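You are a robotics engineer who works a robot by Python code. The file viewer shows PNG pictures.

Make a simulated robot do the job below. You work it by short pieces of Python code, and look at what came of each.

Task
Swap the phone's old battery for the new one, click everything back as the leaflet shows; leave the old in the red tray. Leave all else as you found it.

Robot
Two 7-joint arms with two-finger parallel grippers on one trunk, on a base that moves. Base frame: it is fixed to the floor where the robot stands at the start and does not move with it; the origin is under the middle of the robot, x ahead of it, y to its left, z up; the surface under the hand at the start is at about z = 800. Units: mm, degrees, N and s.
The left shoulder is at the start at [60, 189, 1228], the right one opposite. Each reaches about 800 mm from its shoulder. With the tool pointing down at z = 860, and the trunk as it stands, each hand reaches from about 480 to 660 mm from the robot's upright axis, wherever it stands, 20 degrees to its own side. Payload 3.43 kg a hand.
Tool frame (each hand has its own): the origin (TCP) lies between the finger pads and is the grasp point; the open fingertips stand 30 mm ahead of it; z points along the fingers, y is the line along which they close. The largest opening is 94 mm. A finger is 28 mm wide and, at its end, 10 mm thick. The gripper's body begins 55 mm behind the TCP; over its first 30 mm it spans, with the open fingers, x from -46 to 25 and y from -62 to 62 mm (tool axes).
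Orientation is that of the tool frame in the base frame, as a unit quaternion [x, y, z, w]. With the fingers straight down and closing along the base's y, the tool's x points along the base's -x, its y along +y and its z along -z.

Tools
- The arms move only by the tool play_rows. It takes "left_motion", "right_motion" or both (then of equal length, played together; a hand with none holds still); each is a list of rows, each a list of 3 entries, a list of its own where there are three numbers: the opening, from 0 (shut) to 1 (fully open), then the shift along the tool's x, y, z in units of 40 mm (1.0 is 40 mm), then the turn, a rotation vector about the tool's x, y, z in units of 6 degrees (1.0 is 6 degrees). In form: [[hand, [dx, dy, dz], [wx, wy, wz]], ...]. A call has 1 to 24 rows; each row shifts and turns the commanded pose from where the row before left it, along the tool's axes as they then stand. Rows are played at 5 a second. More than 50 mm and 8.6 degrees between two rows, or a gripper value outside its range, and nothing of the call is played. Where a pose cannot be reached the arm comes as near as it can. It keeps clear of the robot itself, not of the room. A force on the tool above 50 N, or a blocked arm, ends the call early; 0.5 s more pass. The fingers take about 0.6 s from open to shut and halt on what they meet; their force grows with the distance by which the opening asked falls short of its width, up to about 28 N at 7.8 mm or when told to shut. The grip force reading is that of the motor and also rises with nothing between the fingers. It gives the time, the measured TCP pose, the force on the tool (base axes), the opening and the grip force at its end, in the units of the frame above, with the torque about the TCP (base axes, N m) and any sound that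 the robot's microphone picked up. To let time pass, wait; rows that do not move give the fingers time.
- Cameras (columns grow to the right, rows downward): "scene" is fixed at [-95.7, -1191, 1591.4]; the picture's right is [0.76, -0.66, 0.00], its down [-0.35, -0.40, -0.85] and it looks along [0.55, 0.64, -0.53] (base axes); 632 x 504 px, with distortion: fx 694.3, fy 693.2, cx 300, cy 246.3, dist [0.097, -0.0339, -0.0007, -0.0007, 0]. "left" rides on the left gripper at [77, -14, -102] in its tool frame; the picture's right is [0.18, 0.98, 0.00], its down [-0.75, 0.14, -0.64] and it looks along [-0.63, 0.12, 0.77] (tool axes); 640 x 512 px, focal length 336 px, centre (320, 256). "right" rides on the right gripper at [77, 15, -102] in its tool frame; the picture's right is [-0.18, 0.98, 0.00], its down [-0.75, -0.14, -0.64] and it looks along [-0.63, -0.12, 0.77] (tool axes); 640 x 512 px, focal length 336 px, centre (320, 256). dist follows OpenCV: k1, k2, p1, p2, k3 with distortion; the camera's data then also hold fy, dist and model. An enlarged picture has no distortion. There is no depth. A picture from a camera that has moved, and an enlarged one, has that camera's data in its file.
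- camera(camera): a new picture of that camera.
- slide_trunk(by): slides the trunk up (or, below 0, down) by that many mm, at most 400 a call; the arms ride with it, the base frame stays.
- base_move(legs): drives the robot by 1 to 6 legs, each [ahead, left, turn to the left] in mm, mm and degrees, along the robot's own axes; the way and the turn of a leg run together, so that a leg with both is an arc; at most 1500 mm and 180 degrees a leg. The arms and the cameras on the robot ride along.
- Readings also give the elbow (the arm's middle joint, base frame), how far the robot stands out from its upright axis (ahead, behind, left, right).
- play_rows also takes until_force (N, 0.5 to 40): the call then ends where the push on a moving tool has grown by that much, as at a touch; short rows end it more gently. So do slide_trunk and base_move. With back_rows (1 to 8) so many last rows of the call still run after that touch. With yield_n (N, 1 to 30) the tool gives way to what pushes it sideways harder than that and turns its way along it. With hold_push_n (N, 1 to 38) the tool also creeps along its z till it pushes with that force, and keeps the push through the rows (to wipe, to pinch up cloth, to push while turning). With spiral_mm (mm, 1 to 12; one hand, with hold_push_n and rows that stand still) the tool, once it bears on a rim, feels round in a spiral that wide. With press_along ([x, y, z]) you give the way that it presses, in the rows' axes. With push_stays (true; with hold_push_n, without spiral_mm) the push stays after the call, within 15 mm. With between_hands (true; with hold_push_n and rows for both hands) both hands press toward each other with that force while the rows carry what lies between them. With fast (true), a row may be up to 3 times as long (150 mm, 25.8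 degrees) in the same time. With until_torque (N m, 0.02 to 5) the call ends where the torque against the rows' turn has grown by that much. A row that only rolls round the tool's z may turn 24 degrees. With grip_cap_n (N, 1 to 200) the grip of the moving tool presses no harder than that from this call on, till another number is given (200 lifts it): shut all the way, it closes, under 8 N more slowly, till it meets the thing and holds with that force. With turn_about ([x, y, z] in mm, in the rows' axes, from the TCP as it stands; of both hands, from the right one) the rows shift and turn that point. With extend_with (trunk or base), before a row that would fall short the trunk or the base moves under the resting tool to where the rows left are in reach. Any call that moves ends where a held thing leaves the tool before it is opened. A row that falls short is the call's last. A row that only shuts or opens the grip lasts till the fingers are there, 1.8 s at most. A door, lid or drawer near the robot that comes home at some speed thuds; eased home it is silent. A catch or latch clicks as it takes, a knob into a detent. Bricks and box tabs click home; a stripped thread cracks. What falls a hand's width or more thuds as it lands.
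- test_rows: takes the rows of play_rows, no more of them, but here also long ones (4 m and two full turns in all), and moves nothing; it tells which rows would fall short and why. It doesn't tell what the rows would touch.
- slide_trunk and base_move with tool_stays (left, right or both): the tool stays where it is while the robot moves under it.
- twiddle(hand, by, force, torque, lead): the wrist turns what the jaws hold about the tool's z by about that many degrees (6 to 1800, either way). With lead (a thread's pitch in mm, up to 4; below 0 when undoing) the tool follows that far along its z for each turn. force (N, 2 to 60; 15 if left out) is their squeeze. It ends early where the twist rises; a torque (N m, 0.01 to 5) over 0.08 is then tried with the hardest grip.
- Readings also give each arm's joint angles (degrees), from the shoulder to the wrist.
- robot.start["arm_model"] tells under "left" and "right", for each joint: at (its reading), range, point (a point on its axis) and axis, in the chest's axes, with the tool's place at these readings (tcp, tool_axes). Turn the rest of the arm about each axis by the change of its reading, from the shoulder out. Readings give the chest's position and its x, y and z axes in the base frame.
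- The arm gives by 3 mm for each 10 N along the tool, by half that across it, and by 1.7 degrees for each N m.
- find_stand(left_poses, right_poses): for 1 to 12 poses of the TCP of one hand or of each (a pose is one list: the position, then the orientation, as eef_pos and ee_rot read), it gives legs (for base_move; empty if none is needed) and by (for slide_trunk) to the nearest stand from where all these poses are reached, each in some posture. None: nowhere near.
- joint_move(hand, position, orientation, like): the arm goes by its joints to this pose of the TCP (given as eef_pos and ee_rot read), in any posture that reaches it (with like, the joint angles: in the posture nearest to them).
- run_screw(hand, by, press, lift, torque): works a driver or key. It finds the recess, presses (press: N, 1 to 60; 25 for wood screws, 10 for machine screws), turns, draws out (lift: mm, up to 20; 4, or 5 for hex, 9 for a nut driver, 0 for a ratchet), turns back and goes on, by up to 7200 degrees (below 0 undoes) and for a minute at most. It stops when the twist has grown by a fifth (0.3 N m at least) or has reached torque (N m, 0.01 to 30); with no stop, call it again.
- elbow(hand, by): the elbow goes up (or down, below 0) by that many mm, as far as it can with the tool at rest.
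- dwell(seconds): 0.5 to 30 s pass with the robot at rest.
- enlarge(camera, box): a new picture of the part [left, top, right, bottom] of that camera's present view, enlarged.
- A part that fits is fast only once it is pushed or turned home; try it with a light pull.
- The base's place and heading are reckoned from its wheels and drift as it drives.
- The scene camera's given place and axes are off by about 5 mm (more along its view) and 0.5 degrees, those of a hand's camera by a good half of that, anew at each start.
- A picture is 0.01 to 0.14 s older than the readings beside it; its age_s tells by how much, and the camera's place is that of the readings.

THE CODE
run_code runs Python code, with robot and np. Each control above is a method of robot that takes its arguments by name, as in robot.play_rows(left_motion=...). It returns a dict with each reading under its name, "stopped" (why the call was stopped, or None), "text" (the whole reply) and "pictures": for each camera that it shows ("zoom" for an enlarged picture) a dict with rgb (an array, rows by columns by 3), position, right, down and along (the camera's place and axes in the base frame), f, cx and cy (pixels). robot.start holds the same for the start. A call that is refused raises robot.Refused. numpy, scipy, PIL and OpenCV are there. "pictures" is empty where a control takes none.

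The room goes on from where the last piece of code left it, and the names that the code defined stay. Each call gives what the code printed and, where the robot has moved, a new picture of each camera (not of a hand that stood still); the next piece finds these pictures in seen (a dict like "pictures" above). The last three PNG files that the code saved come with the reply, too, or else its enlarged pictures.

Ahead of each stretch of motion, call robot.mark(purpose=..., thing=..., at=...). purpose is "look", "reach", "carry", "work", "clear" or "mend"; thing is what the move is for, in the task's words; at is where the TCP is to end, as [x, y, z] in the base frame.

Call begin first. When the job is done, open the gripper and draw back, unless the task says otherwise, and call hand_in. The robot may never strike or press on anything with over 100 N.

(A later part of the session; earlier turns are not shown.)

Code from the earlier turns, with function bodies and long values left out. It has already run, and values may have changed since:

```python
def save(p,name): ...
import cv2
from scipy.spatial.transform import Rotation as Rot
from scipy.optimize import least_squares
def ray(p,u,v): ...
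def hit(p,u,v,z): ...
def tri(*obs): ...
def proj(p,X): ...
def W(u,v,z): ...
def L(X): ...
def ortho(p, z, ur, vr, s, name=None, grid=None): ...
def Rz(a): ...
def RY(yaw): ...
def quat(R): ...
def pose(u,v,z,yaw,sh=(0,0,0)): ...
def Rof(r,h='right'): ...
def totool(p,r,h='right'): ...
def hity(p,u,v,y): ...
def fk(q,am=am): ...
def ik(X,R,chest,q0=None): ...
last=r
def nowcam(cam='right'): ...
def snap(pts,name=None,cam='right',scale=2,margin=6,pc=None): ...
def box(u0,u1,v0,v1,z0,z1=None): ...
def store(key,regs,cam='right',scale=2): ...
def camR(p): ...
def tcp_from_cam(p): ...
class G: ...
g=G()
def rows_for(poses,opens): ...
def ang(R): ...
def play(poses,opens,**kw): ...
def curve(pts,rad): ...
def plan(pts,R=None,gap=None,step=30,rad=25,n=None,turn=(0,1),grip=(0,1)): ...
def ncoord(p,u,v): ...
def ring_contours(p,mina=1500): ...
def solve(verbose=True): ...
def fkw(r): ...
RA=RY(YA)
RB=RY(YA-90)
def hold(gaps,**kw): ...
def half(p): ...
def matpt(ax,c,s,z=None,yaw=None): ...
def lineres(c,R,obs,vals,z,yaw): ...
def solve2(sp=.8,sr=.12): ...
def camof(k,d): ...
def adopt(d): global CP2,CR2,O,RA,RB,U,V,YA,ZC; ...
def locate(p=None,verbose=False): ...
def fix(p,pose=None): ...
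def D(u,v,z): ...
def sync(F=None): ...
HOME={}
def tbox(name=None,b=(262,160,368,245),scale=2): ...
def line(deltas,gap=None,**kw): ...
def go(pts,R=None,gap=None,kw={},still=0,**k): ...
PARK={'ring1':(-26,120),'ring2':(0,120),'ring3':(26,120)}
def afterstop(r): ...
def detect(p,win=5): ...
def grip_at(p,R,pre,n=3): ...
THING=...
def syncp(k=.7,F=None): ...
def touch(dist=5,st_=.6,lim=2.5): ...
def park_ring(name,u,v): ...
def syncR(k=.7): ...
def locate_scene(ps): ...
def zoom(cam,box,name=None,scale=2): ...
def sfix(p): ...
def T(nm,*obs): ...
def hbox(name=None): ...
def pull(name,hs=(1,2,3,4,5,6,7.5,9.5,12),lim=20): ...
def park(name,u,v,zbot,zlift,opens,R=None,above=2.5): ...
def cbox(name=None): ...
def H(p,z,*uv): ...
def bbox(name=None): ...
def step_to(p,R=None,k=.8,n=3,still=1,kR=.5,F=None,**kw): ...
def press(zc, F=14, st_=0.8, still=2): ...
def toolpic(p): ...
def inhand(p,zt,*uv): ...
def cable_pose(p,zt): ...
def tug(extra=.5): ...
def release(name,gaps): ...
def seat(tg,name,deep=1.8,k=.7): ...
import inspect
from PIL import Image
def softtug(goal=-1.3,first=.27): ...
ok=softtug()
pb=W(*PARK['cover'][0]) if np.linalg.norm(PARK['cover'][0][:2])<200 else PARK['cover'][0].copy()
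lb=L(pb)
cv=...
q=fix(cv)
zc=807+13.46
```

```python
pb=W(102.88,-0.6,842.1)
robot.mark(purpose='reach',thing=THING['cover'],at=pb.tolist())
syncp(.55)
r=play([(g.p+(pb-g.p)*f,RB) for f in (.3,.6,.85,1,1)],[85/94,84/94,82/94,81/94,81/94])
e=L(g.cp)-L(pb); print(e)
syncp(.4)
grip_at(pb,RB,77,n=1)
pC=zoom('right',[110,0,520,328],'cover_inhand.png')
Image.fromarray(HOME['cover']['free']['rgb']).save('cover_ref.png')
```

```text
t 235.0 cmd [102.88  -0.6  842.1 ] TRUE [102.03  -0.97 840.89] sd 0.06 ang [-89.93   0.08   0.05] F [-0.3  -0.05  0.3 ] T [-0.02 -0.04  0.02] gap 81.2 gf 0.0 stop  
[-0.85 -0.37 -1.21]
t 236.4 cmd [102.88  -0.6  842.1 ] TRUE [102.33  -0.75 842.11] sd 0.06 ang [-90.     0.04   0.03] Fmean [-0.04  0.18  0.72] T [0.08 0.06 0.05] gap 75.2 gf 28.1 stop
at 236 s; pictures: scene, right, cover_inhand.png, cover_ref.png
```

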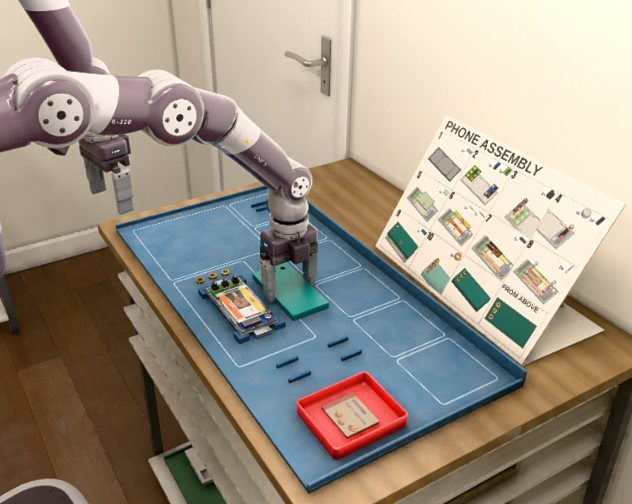

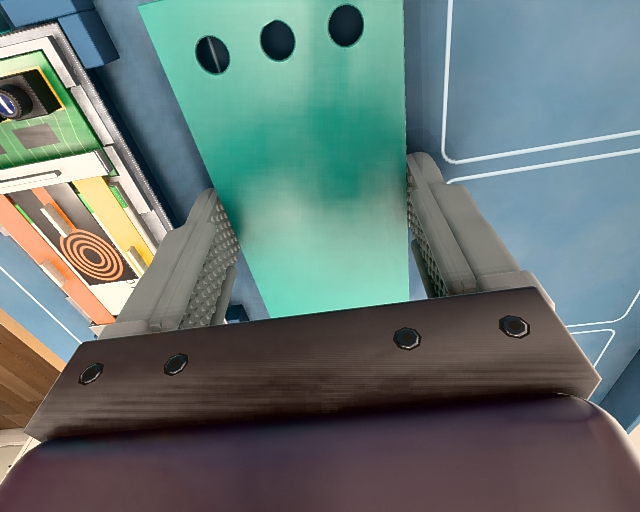

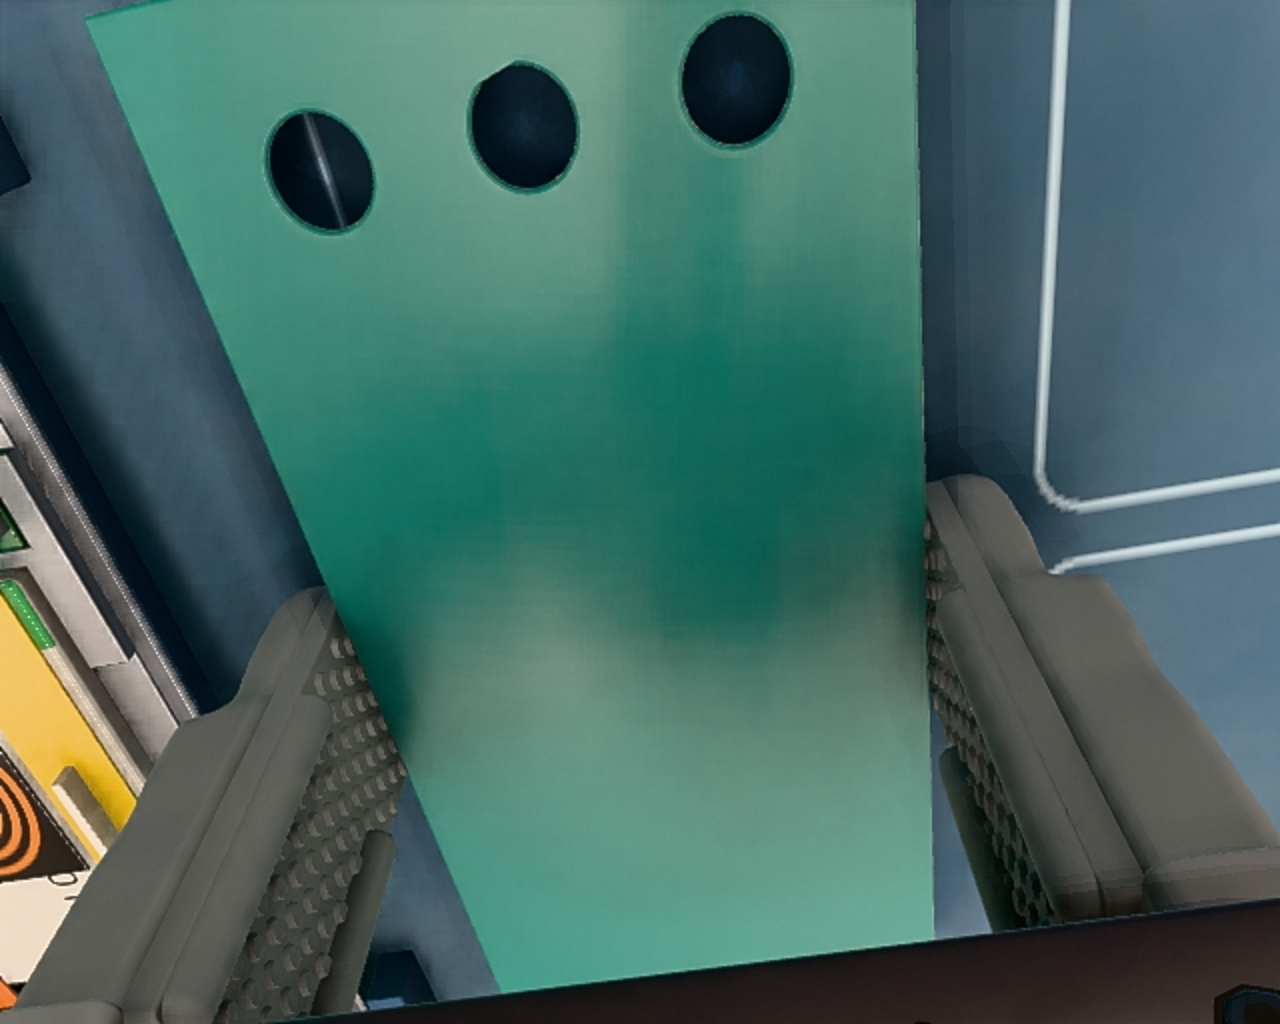

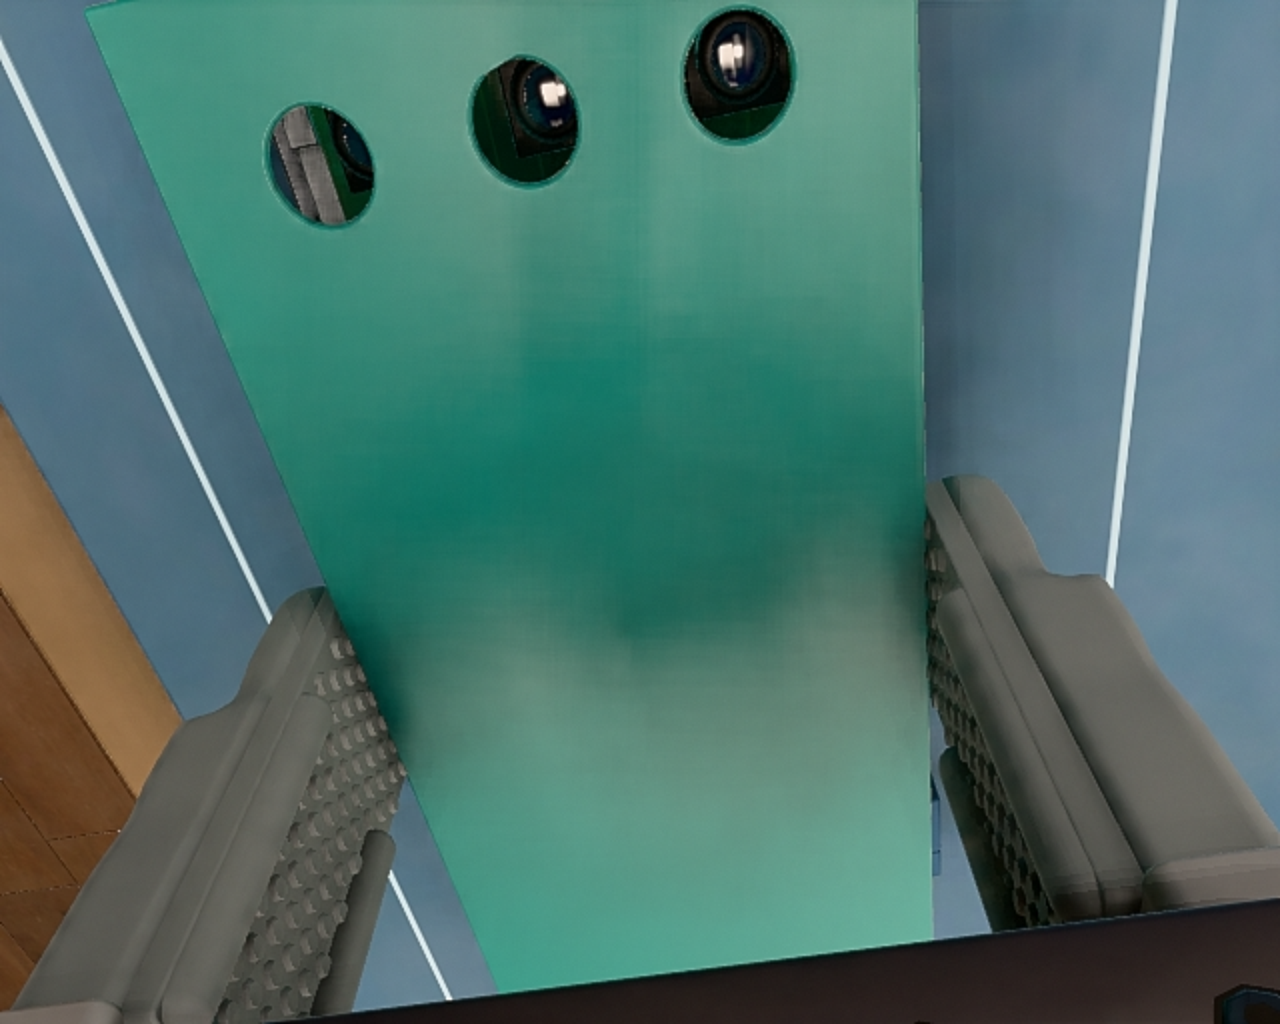

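```python
tg=W(0.02,-0.1,854.55)
robot.mark(purpose='carry',thing=THING['cover'],at=tg.tolist())
syncp(.3,g.F)
p0=L(g.p)
go([W(p0[0],p0[1],885),W(0,-0.1,885),tg+D(0,0,16)],RB,still=1)
pC=zoom('right',[110,0,520,328],'cover_hover2.png')
def holes(p):
    im=p['rgb'].astype(float); G_=im[...,1]
    out=[]
    for (x,y) in ((320,168),(524,125),(738,78)):
        sub=im[max(0,y-85):y+85,x-80:x+80]; y0=max(0,y-85)
        ref=np.median(np.concatenate([sub[:,:6].reshape(-1,3),sub[:,-6:].reshape(-1,3)]),0)
        m=(np.linalg.norm(sub-ref,axis=2)>45).astype(np.uint8)
        m=cv2.morphologyEx(m,cv2.MORPH_CLOSE,np.ones((7,7),np.uint8))
        cs,_h=cv2.findContours(m,cv2.RETR_EXTERNAL,cv2.CHAIN_APPROX_NONE)
        c=cv2.convexHull(max(cs,key=cv2.contourArea)); M=cv2.moments(c)
        out.append((M['m10']/M['m00']+x-80,M['m01']/M['m00']+y0,M['m00']))
    return np.array(out)
h1=holes(pC); h0=holes(HOME['cover']['free']); print(h1,h0)
print(inhand(pC,21.65,*[tuple(x[:2]) for x in h1])); print(inhand(pC,21.25,*[tuple(x[:2]) for x in h0]))
```

```text
t 238.5 cmd [  0.02  -0.1  870.55] TRUE [  0.55   0.69 870.72] sd 0.09 ang [-89.96   0.02  -0.02] F [ 0.27  0.76 -0.6 ] T [ 0.03  0.01 -0.01] gap 75.2 gf 28.7 stop  
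[[  318.93   171.59 10758.  ]
 [  521.93   127.77 12000.5 ]
 [  736.72    79.73 12463.  ]] [[  319.06   165.28 10882.  ]
 [  523.37   121.69 12000.  ]
 [  738.22    74.61 12642.  ]]
[[ 61.67 -20.99]
 [ 61.59  -0.02]
 [ 61.63  21.17]]
[[ 62.23 -20.65]
 [ 62.09   0.3 ]
 [ 62.05  21.35]]
at 239 s; pictures: scene, right, cover_hover2.png
```

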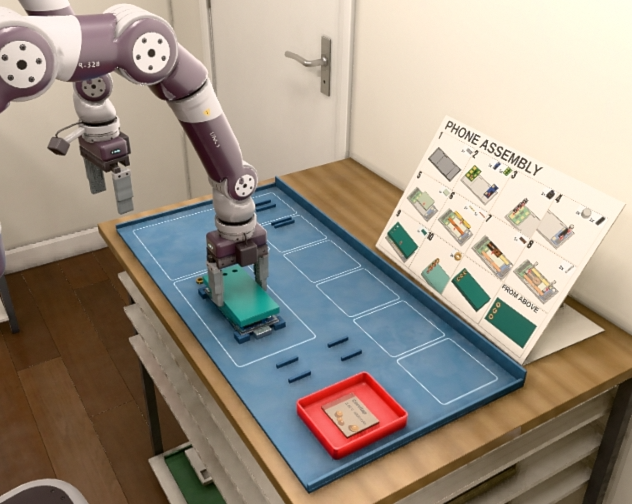

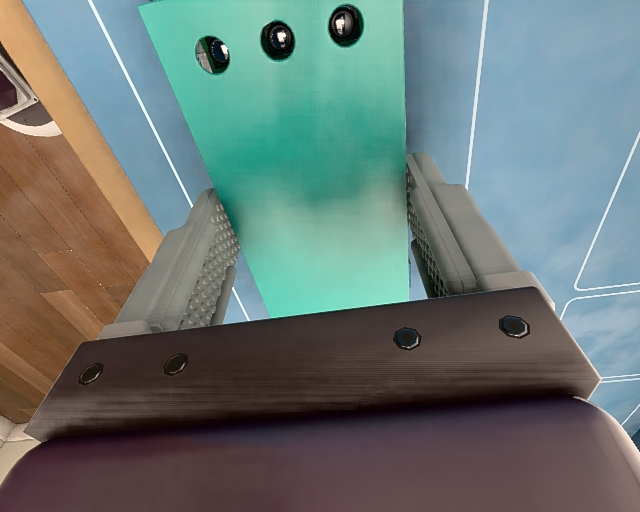

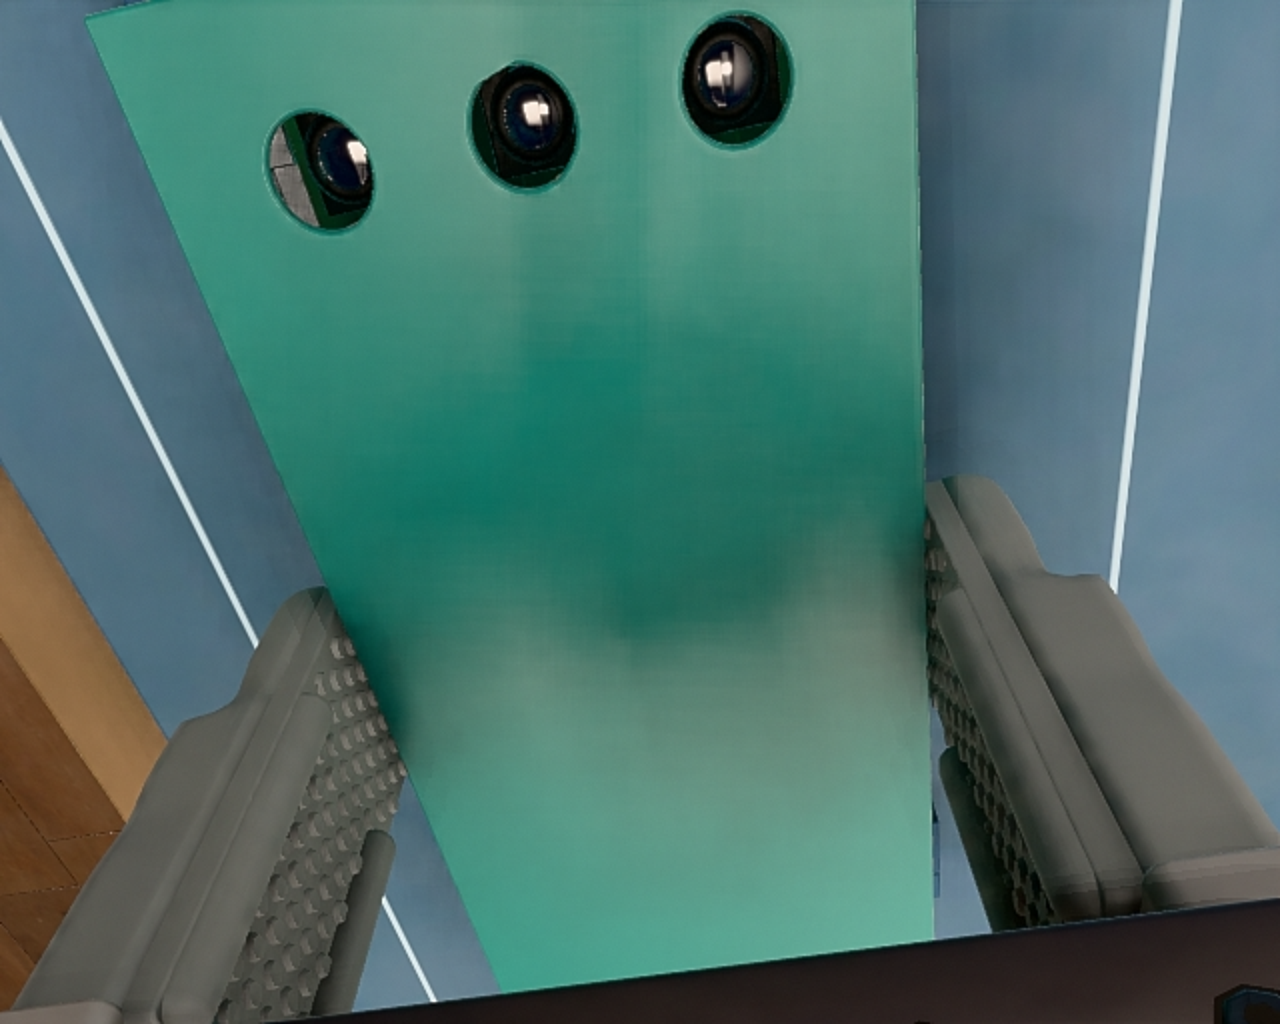

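```python
tg=W(0.0,0.22,854.55)
step_to(tg+D(0,0,7.5),RB,k=.55,kR=.5)
e=L(g.cp)-L(tg)
if np.hypot(e[0],e[1])<0.8:
    step_to(tg+D(0,0,2.0),RB,k=.5,kR=.3,n=4)
pC=zoom('right',[110,0,520,328],'cover_hover3.png')
```

```text
t 239.5 cmd [  0.     0.22 862.05] TRUE [ -0.49   0.99 861.29] sd 0.11 ang [-89.96   0.1   -0.01] F [ 0.37 -0.95  0.2 ] T [0.02 0.01 0.01] gap 75.2 gf 27.5 stop  
     err [-0.49  0.77 -0.76]
at 239 s; pictures: scene, right, cover_hover3.png
```

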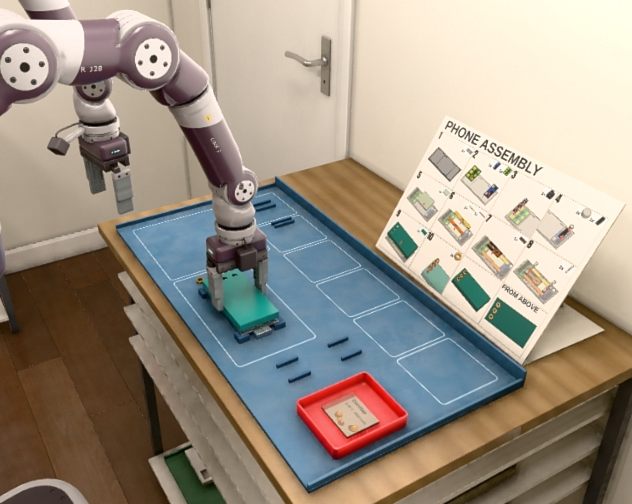

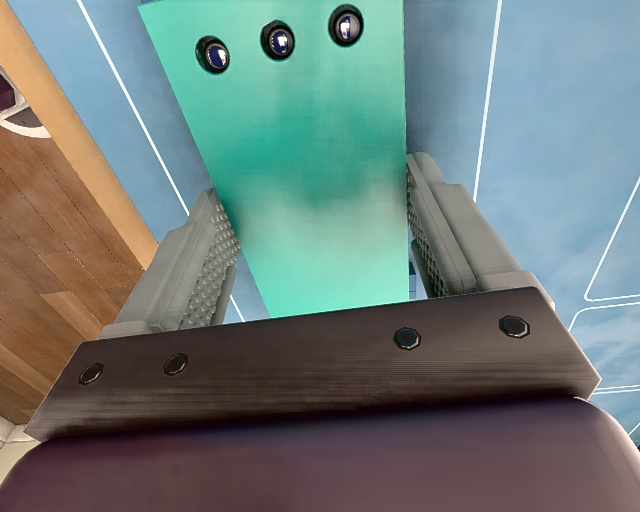

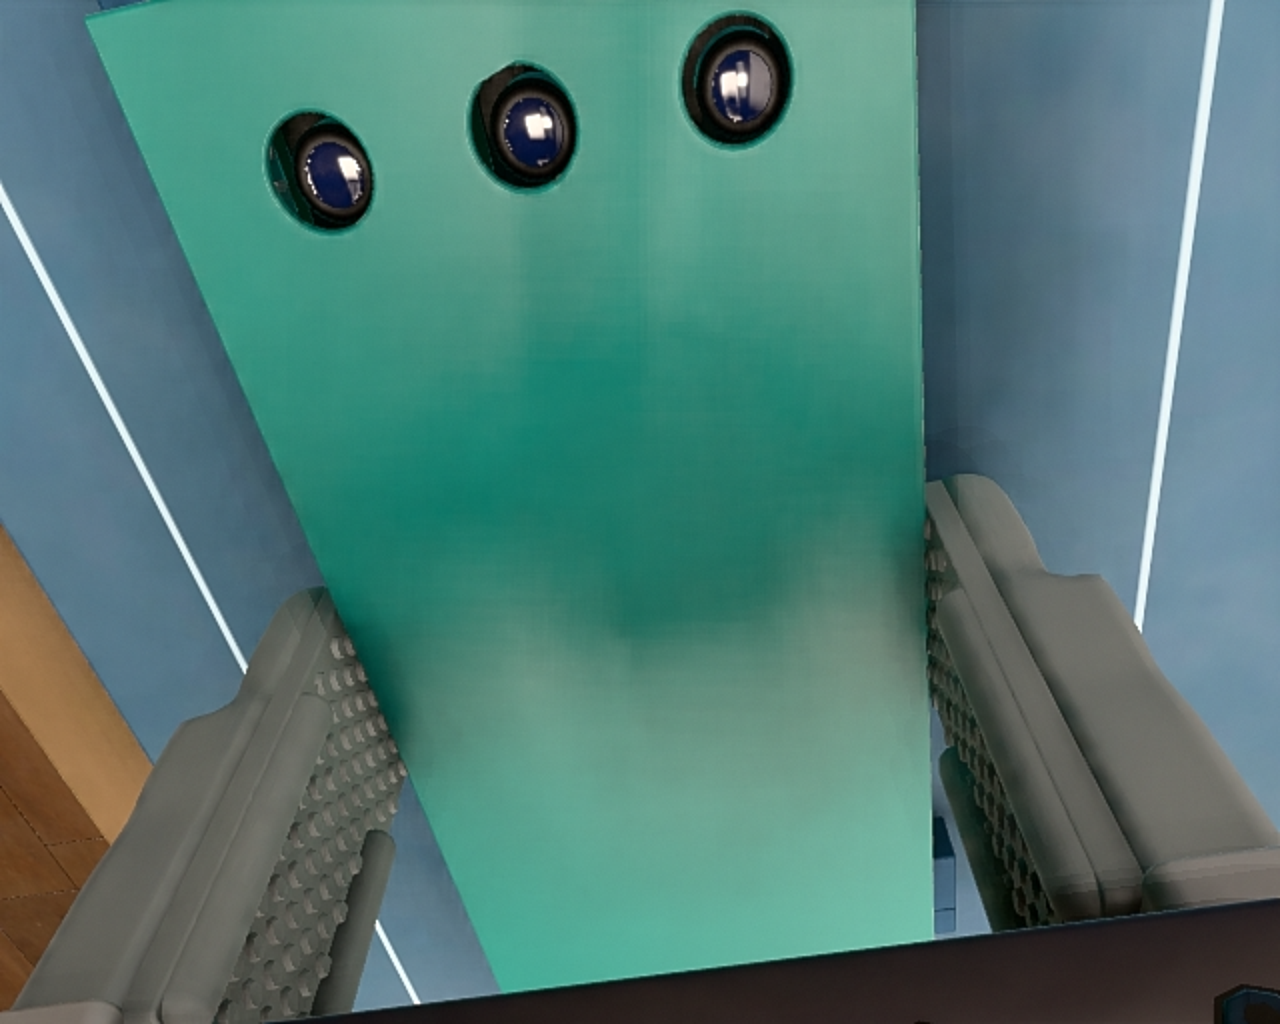

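```python
step_to(tg+D(0,0,4.2),RB,k=.55,kR=.3)
e=L(g.cp)-L(tg)
if np.hypot(e[0],e[1])<0.6:
    step_to(tg+D(0,0,1.5),RB,k=.4,kR=.2)
pC=zoom('right',[110,0,520,328],'cover_hover3.png')
```

```text
t 240.3 cmd [  0.     0.22 858.75] TRUE [  0.42  -0.07 859.37] sd 0.12 ang [-89.94   0.01  -0.01] F [-0.63  0.09  0.9 ] T [-0.    0.01  0.03] gap 75.2 gf 28.5 stop  
     err [ 0.42 -0.29  0.62]
t 241.2 cmd [  0.     0.22 856.05] TRUE [ -0.06  -0.03 856.77] sd 0.12 ang [-89.94   0.01  -0.02] F [ 0.83  0.45 -1.  ] T [-0.02 -0.01 -0.03] gap 75.2 gf 27.9 stop  
     err [-0.06 -0.25  0.72]
at 241 s; pictures: scene, right, cover_hover3.png
```

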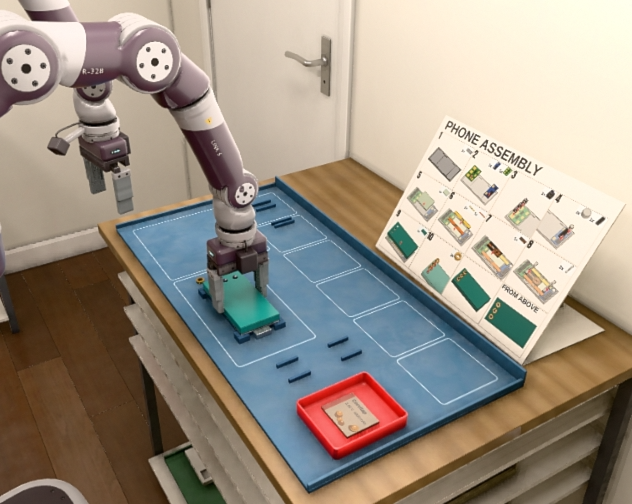

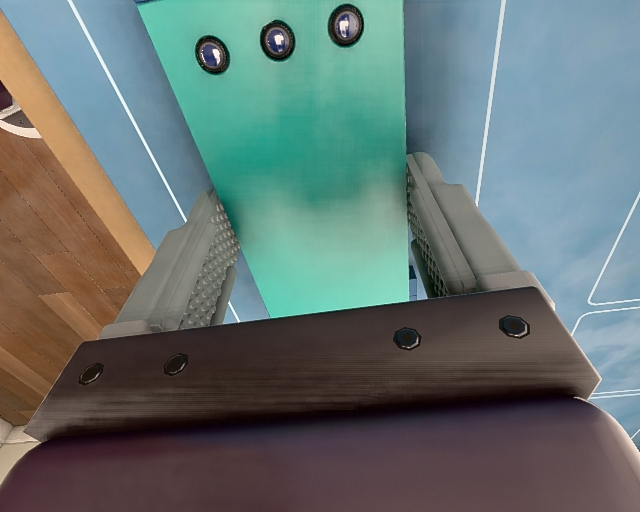

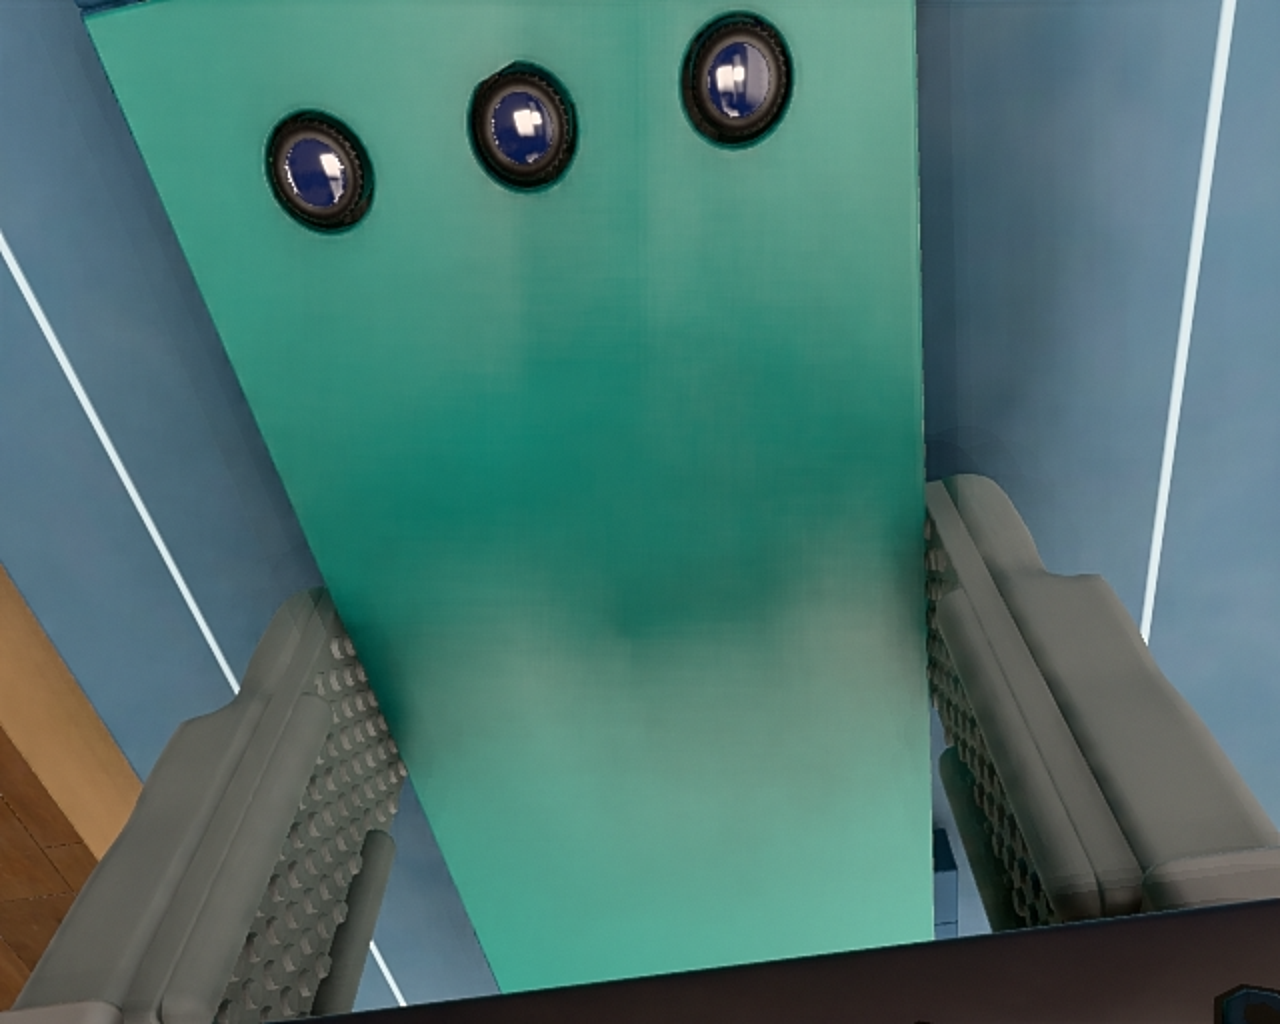

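```python
r,e=seat(tg,'cover',deep=2.8,k=.4)
print(r.get('heard'),e)
```

```text
t 242.7 cmd [  0.     0.22 851.75] TRUE [  0.06   0.25 854.36] sd 0.12 ang [-89.98   0.09   0.07] Fmean [1.3  2.82 5.72] T [ 0.06  0.12 -0.03] gap 75.2 gf 28.2 stop  {'heard': 'snap'}
     err [ 0.06  0.03 -0.19]
snap [ 0.06  0.03 -0.19]
at 243 s; pictures: scene
```

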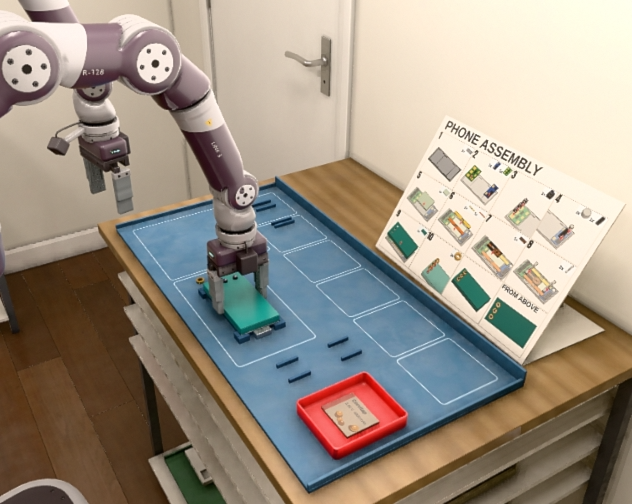

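```python
def softtug(goal=-1.5,first=.34,n=3):
    z0=g.cp[2]
    for i in range(n):
        F=g.F.copy()
        h=first*F[2] if (i==0 and F[2]>2) else min(.65,max(.3,(F[2]-goal)/3.3*1.1))
        c=D(.1*F[0],.1*F[1],h)
        r=line([c*.6,c,c,c])
        if r.get('heard'): break
        if g.F[2]<-0.75: break
    print('     rose',round(g.cp[2]-z0,2),r.get('heard'))
    return (not r.get('heard')) and g.F[2]<-.6
ok=softtug(); print(ok)
```

```text
t 243.6 cmd [  0.13   0.5  853.69] TRUE [  0.08   0.24 854.36] sd 0.12 ang [-89.99   0.11   0.06] Fmean [1.24 2.28 2.88] T [0.07 0.07 0.  ] gap 75.2 gf 27.5 stop  
t 244.5 cmd [  0.25   0.73 854.34] TRUE [  0.07   0.24 854.37] sd 0.12 ang [-89.99   0.1    0.07] Fmean [ 1.86  1.73 -0.13] T [ 0.02  0.06 -0.02] gap 75.2 gf 28.3 stop  
t 245.4 cmd [  0.44   0.9  854.8 ] TRUE [  0.07   0.24 854.37] sd 0.12 ang [-89.99   0.1    0.07] Fmean [ 2.04  2.21 -2.81] T [ 0.05  0.03 -0.01] gap 75.2 gf 28.2 stop  
     rose 0.01 None
True
at 245 s; pictures: scene
```

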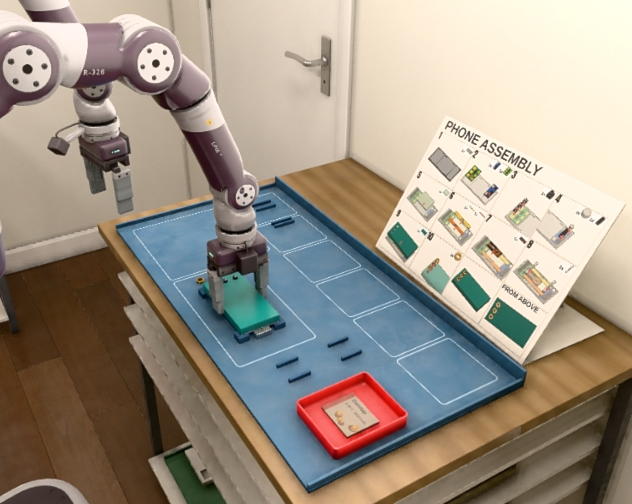

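```python
release('cover',[77,83])
print(last.get('heard'))
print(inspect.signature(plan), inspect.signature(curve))
pb=W(-26.3,119.85,838.6)
p0=L(g.p)
pts=[W(p0[0],p0[1],884),W(-26.3,119.85,884),pb+D(0,0,10)]
pl=plan(pts,RA,23,n=17,turn=(.17,.9),grip=(.2,.7))
ps,gs=pl[0],pl[1]
for (p,R),o in zip(ps,gs): print(np.round(L(p),1), round(float(np.degrees(Rot.from_matrix(R@RB.T).magnitude())),1), round(o*94,1))
```

```text
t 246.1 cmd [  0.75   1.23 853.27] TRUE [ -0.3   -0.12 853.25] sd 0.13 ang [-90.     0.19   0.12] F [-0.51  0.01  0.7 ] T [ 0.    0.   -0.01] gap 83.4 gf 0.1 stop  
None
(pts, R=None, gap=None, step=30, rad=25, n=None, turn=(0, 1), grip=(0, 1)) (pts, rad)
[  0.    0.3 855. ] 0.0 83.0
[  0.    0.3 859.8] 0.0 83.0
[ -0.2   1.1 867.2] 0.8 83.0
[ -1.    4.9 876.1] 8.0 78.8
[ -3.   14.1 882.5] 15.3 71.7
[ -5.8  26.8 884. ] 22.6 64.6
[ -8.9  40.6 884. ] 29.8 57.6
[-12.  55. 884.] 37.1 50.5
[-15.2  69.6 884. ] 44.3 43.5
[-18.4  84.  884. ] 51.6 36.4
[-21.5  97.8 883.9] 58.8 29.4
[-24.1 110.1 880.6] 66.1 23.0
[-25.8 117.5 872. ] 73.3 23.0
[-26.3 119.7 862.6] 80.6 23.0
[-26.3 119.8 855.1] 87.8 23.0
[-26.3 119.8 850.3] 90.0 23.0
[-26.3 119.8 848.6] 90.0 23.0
at 246 s; pictures: scene, right
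```

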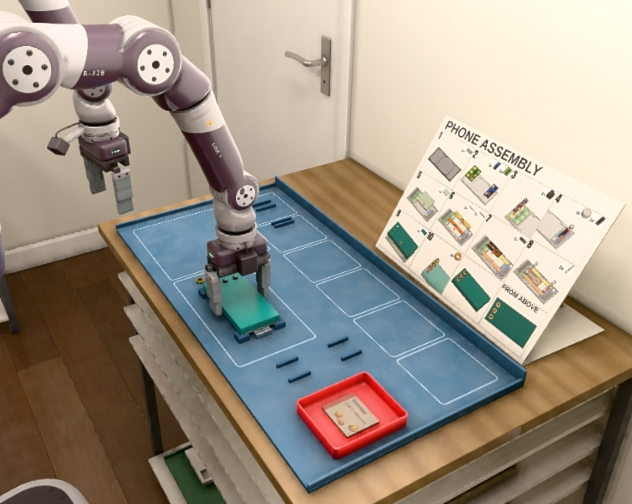

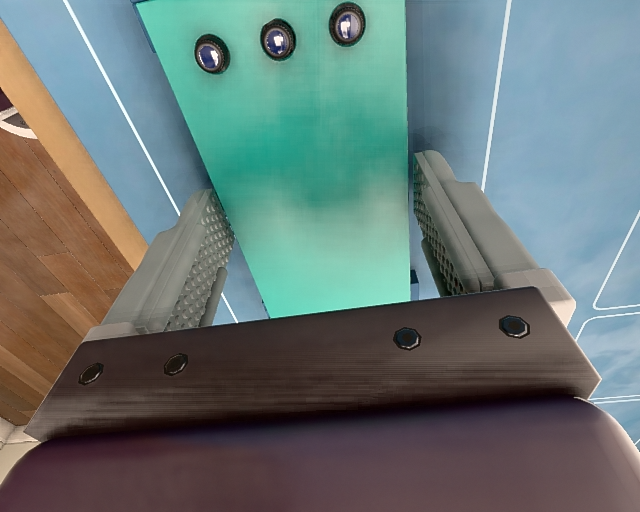

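```python
robot.mark(purpose='reach',thing=THING['ring1'],at=pb.tolist())
go(pts,RA,23,n=17,turn=(.19,.92),grip=(.26,.72),still=1)
pr=tbox('ring1_hover.png')
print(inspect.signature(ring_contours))
print(HOME['ring1'].keys(), PARK['ring1'] if not isinstance(PARK['ring1'],dict) else PARK['ring1'].keys())
Image.fromarray(HOME['ring1']['free']['rgb']).save('ring1_ref.png')
```

```text
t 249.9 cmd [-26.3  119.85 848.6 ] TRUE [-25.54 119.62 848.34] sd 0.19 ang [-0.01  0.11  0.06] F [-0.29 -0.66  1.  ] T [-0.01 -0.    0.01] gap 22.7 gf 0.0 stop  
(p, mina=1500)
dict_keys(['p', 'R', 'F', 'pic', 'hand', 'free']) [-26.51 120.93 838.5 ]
at 250 s; pictures: scene, right, ring1_hover.png, ring1_ref.png
```

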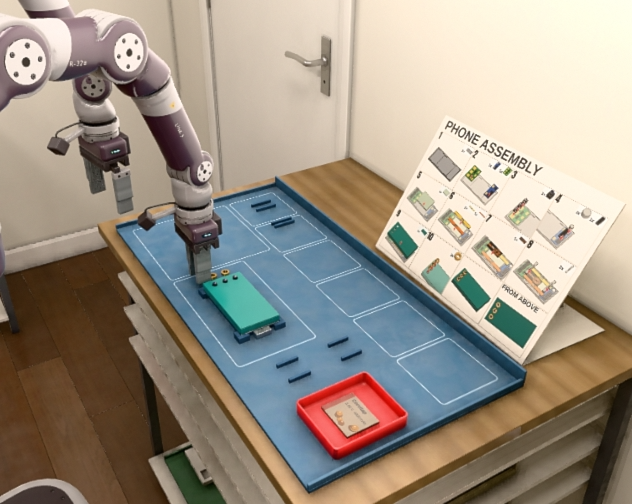

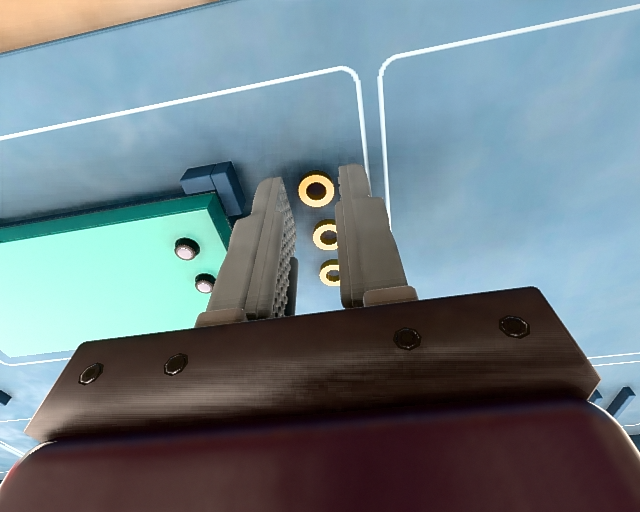

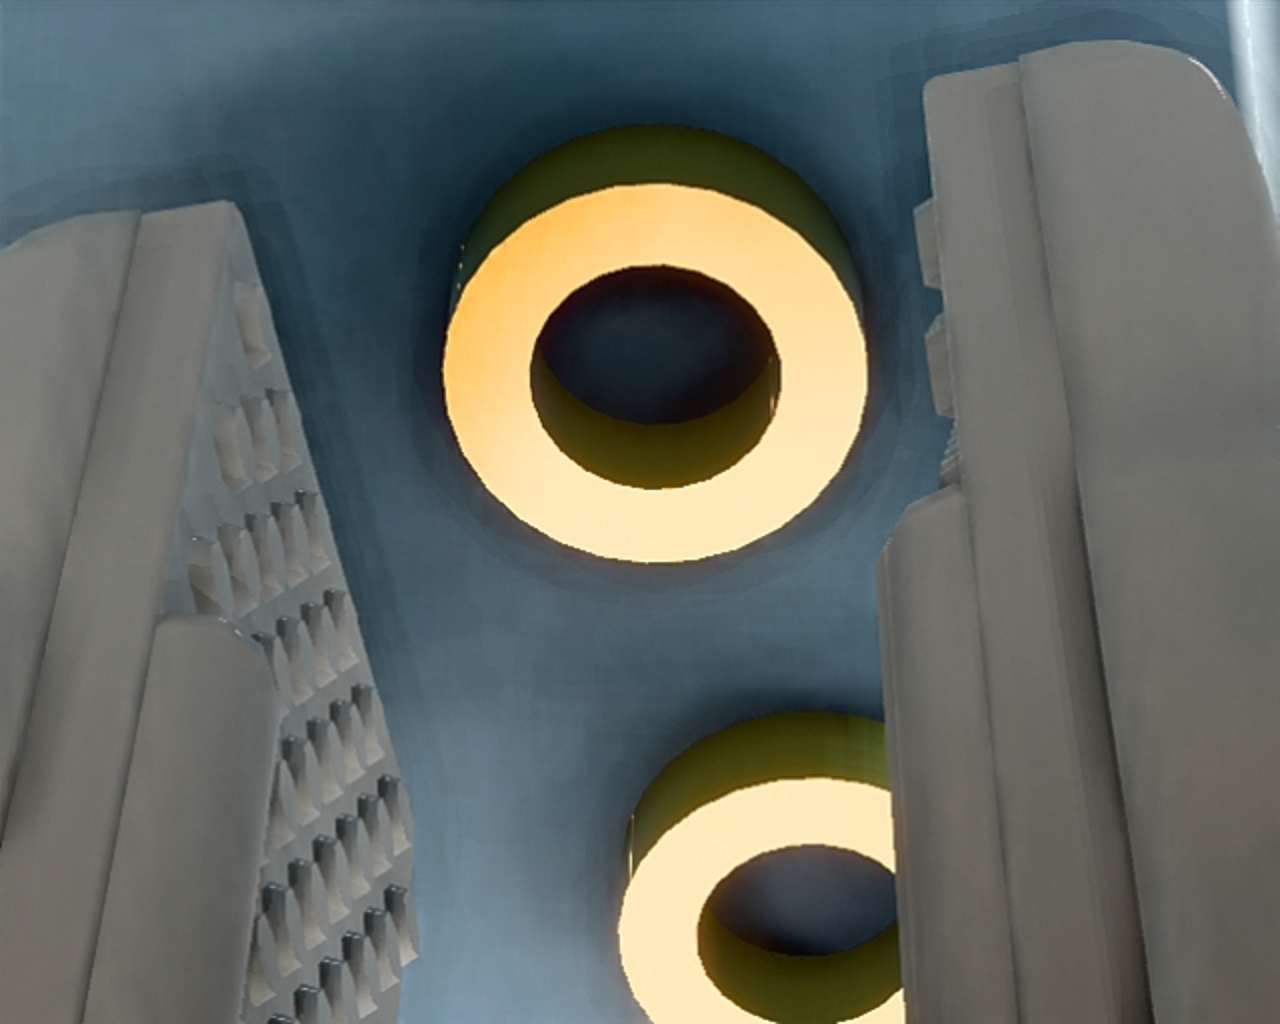

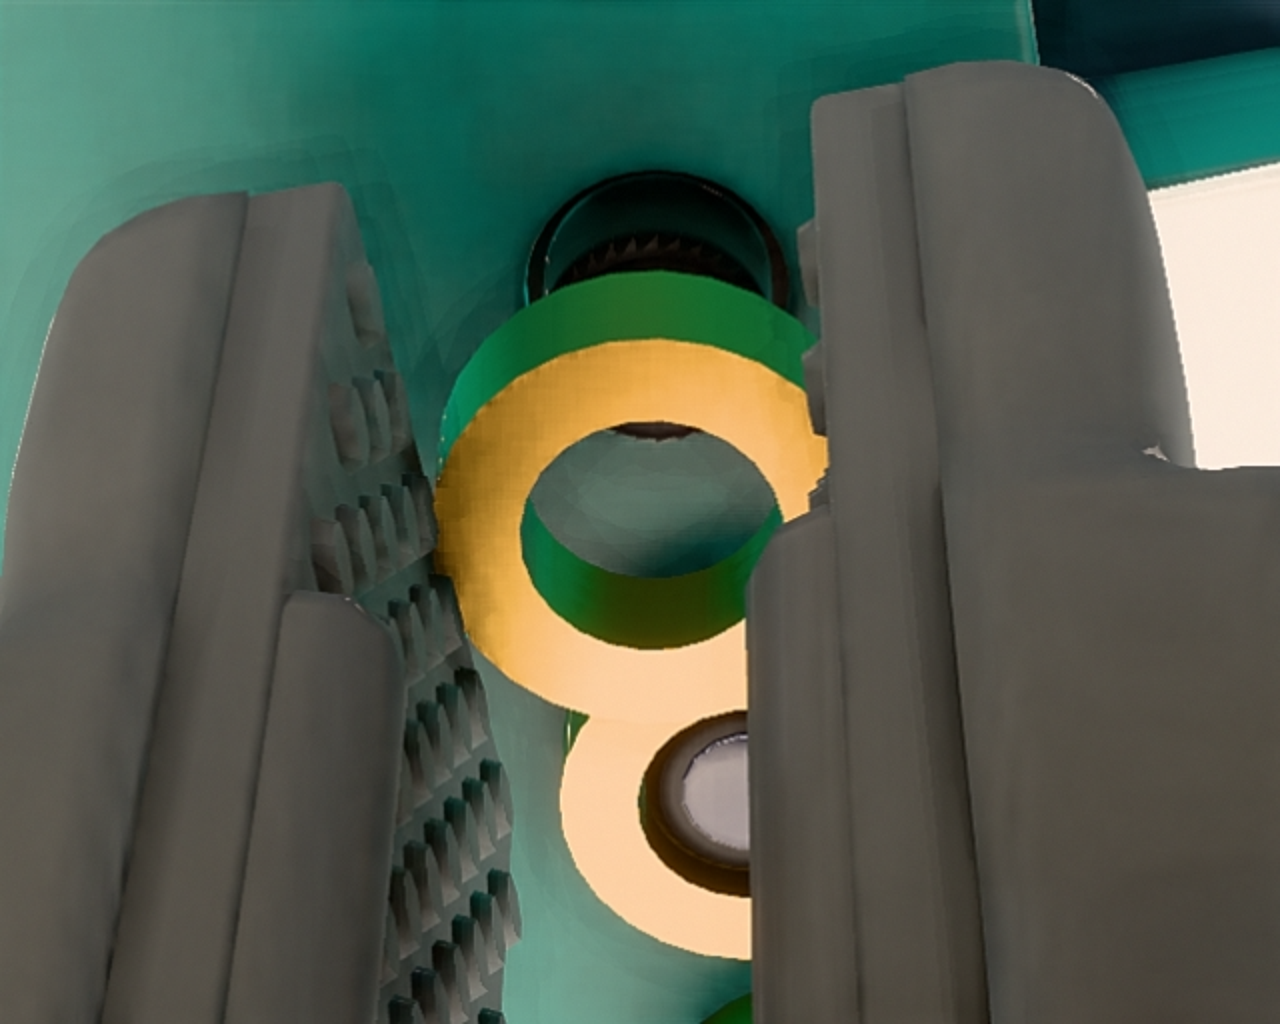

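```python
def ringedge(p,guess):
    im=p['rgb'].astype(float)
    m=((im[...,0]>150)&(im[...,0]-im[...,2]>25)).astype(np.uint8)
    m=cv2.morphologyEx(m,cv2.MORPH_OPEN,np.ones((3,3),np.uint8))
    pts=[]
    for a in np.radians(np.arange(0,360,6)):
        rr=np.arange(60,170,.5); xs=guess[0]+rr*np.cos(a); ys=guess[1]+rr*np.sin(a)
        v=m[np.clip(ys.round().astype(int),0,1023),xs.round().astype(int)]
        i=np.argmax(v>0)
        if v[i] and i>0 and v[i:i+20].all(): pts.append((xs[i],ys[i]))
    return pts
def circ(P):
    P=np.array(P)[:,:2]
    s=least_squares(lambda x:np.hypot(*(P-x[:2]).T)-x[2],[*P.mean(0),4.6],loss='cauchy',f_scale=.05)
    return s.x, np.median(np.abs(s.fun)), len(P)
def ring_world(p,guess,z=812.0): return circ(H(fix(p),z,*ringedge(p,guess)))
def ring_hand(p,guess,zt): return circ(inhand(p,zt,*ringedge(p,guess)))
c=ring_world(pr,(655,376)); print(c)
print('ref',ring_hand(HOME['ring1']['free'],(651,535),864.88-837.96), L(HOME['ring1']['p']) if HOME['ring1']['p'][0]>200 else HOME['ring1']['p'])
def pick_ring(name,c,z=839.0):
    pb=W(c[0],c[1],z)
    robot.mark(purpose='reach',thing=THING[name],at=pb.tolist())
    syncp(.5)
    p1=pb+D(0,0,1.5)
    play([(g.p+(p1-g.p)*f,RA) for f in (.35,.7,1,1)],[23/94]*4)
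    syncp(.5)
    grip_at(pb,RA,17,n=2)
    return tbox(name+'_inhand.png')
pr=pick_ring('ring1',c[0])
zt=L(g.cp)[2]-812.0
ih=ring_hand(pr,(651,530),zt); print(zt,ih)
```

```text
(array([-26.29, 119.89,   4.74]), np.float64(0.014606397824036499), 59)
ref (array([-0.42, -0.04,  4.76]), np.float64(0.012562744936080783), 51) [-21.2   61.98 864.88]
t 250.8 cmd [-26.29 119.89 840.5 ] TRUE [-25.24 120.38 840.74] sd 0.26 ang [-0.12  0.09  0.05] F [ 0.02 -0.71  0.1 ] T [-0.01 -0.    0.  ] gap 22.7 gf 0.1 stop  
t 252.3 cmd [-26.29 119.89 839.  ] TRUE [-26.84 120.87 839.43] sd 0.19 ang [-0.13  0.19  0.07] Fmean [ 0.36  0.04 -0.28] T [ 0.01 -0.03  0.  ] gap 15.3 gf 28.1 stop  
27.4281355054826 (array([-2.45,  0.75,  5.32]), np.float64(0.03928727599254511), 43)
at 252 s; pictures: scene, right, ring1_inhand.png
```

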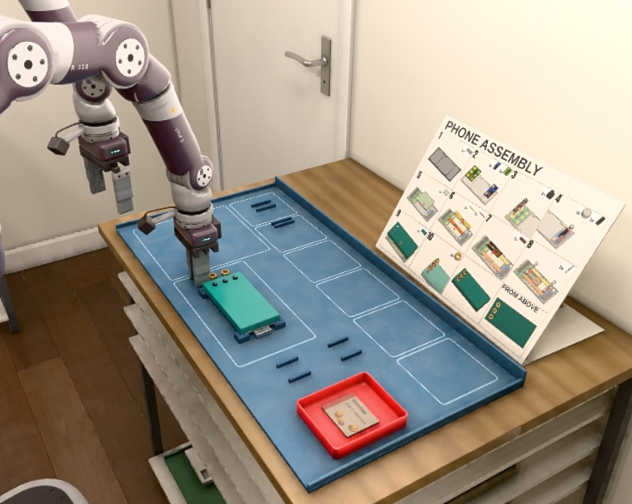

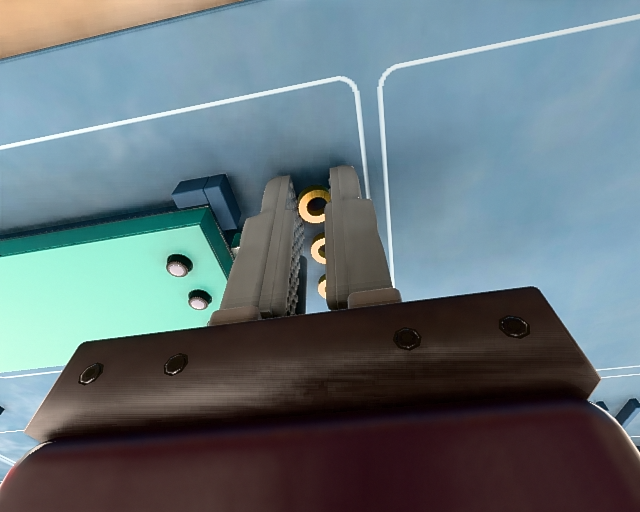

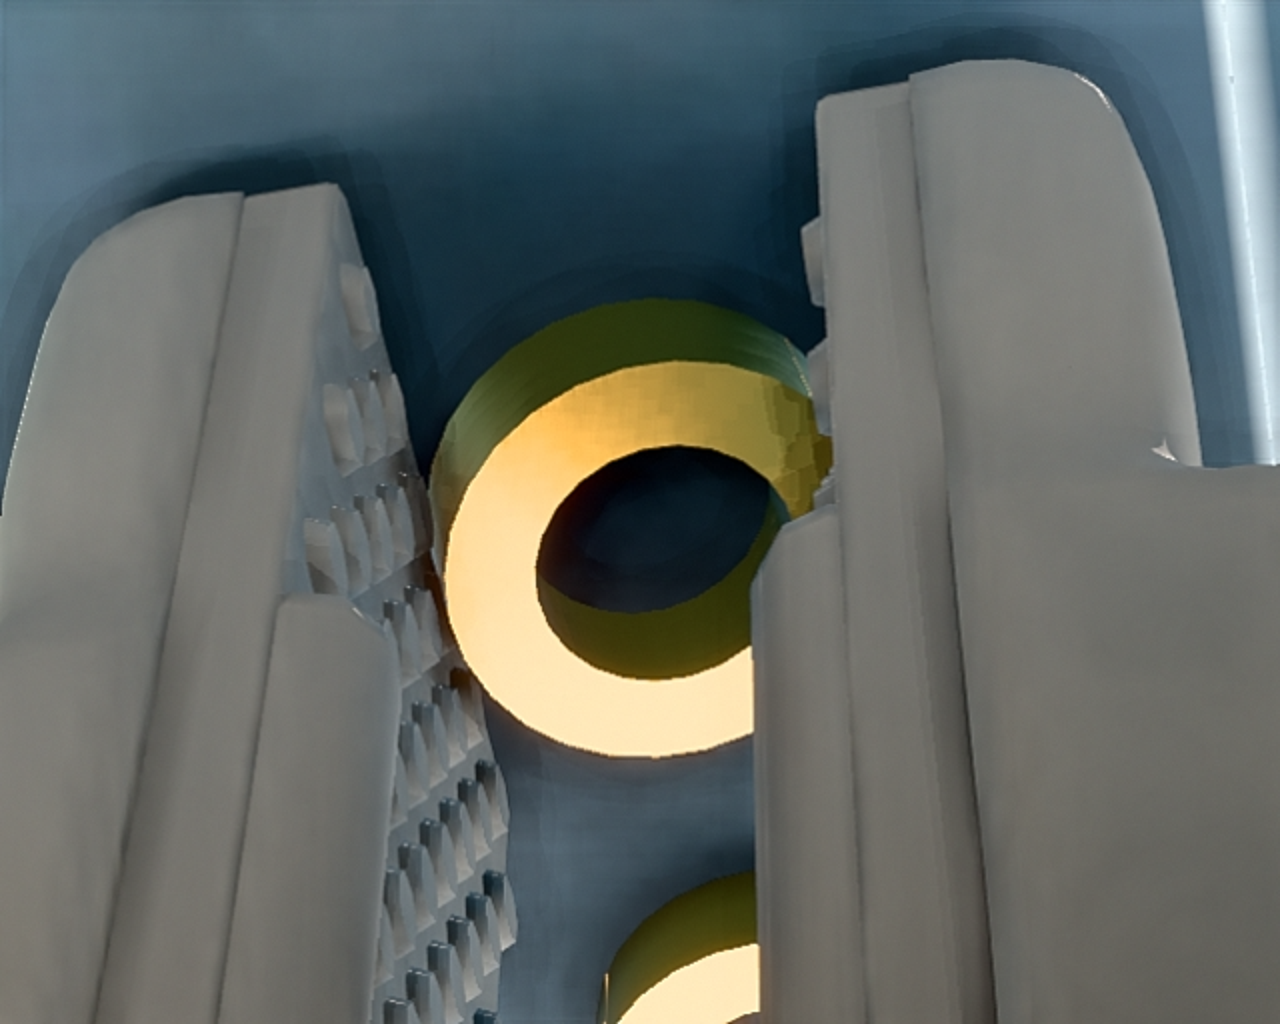

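```python
robot.mark(purpose='mend',thing=THING['ring1'],at=g.cp.tolist())
hold([17,23,23])
pr=tbox('ring1_open.png')
c=ring_world(pr,(655,535)); print(c)
```

```text
t 253.3 cmd [-26.29 119.89 839.  ] TRUE [-27.05 120.09 839.6 ] sd 0.19 ang [-0.15  0.07 -0.11] Fmean [-0.19 -0.04 -0.16] T [ 0.02 -0.02  0.  ] gap 23.3 gf 0.1 stop  
(array([-26.08, 120.03,   4.74]), np.float64(0.0156997083882926), 60)
at 253 s; pictures: scene, right, ring1_open.png
```

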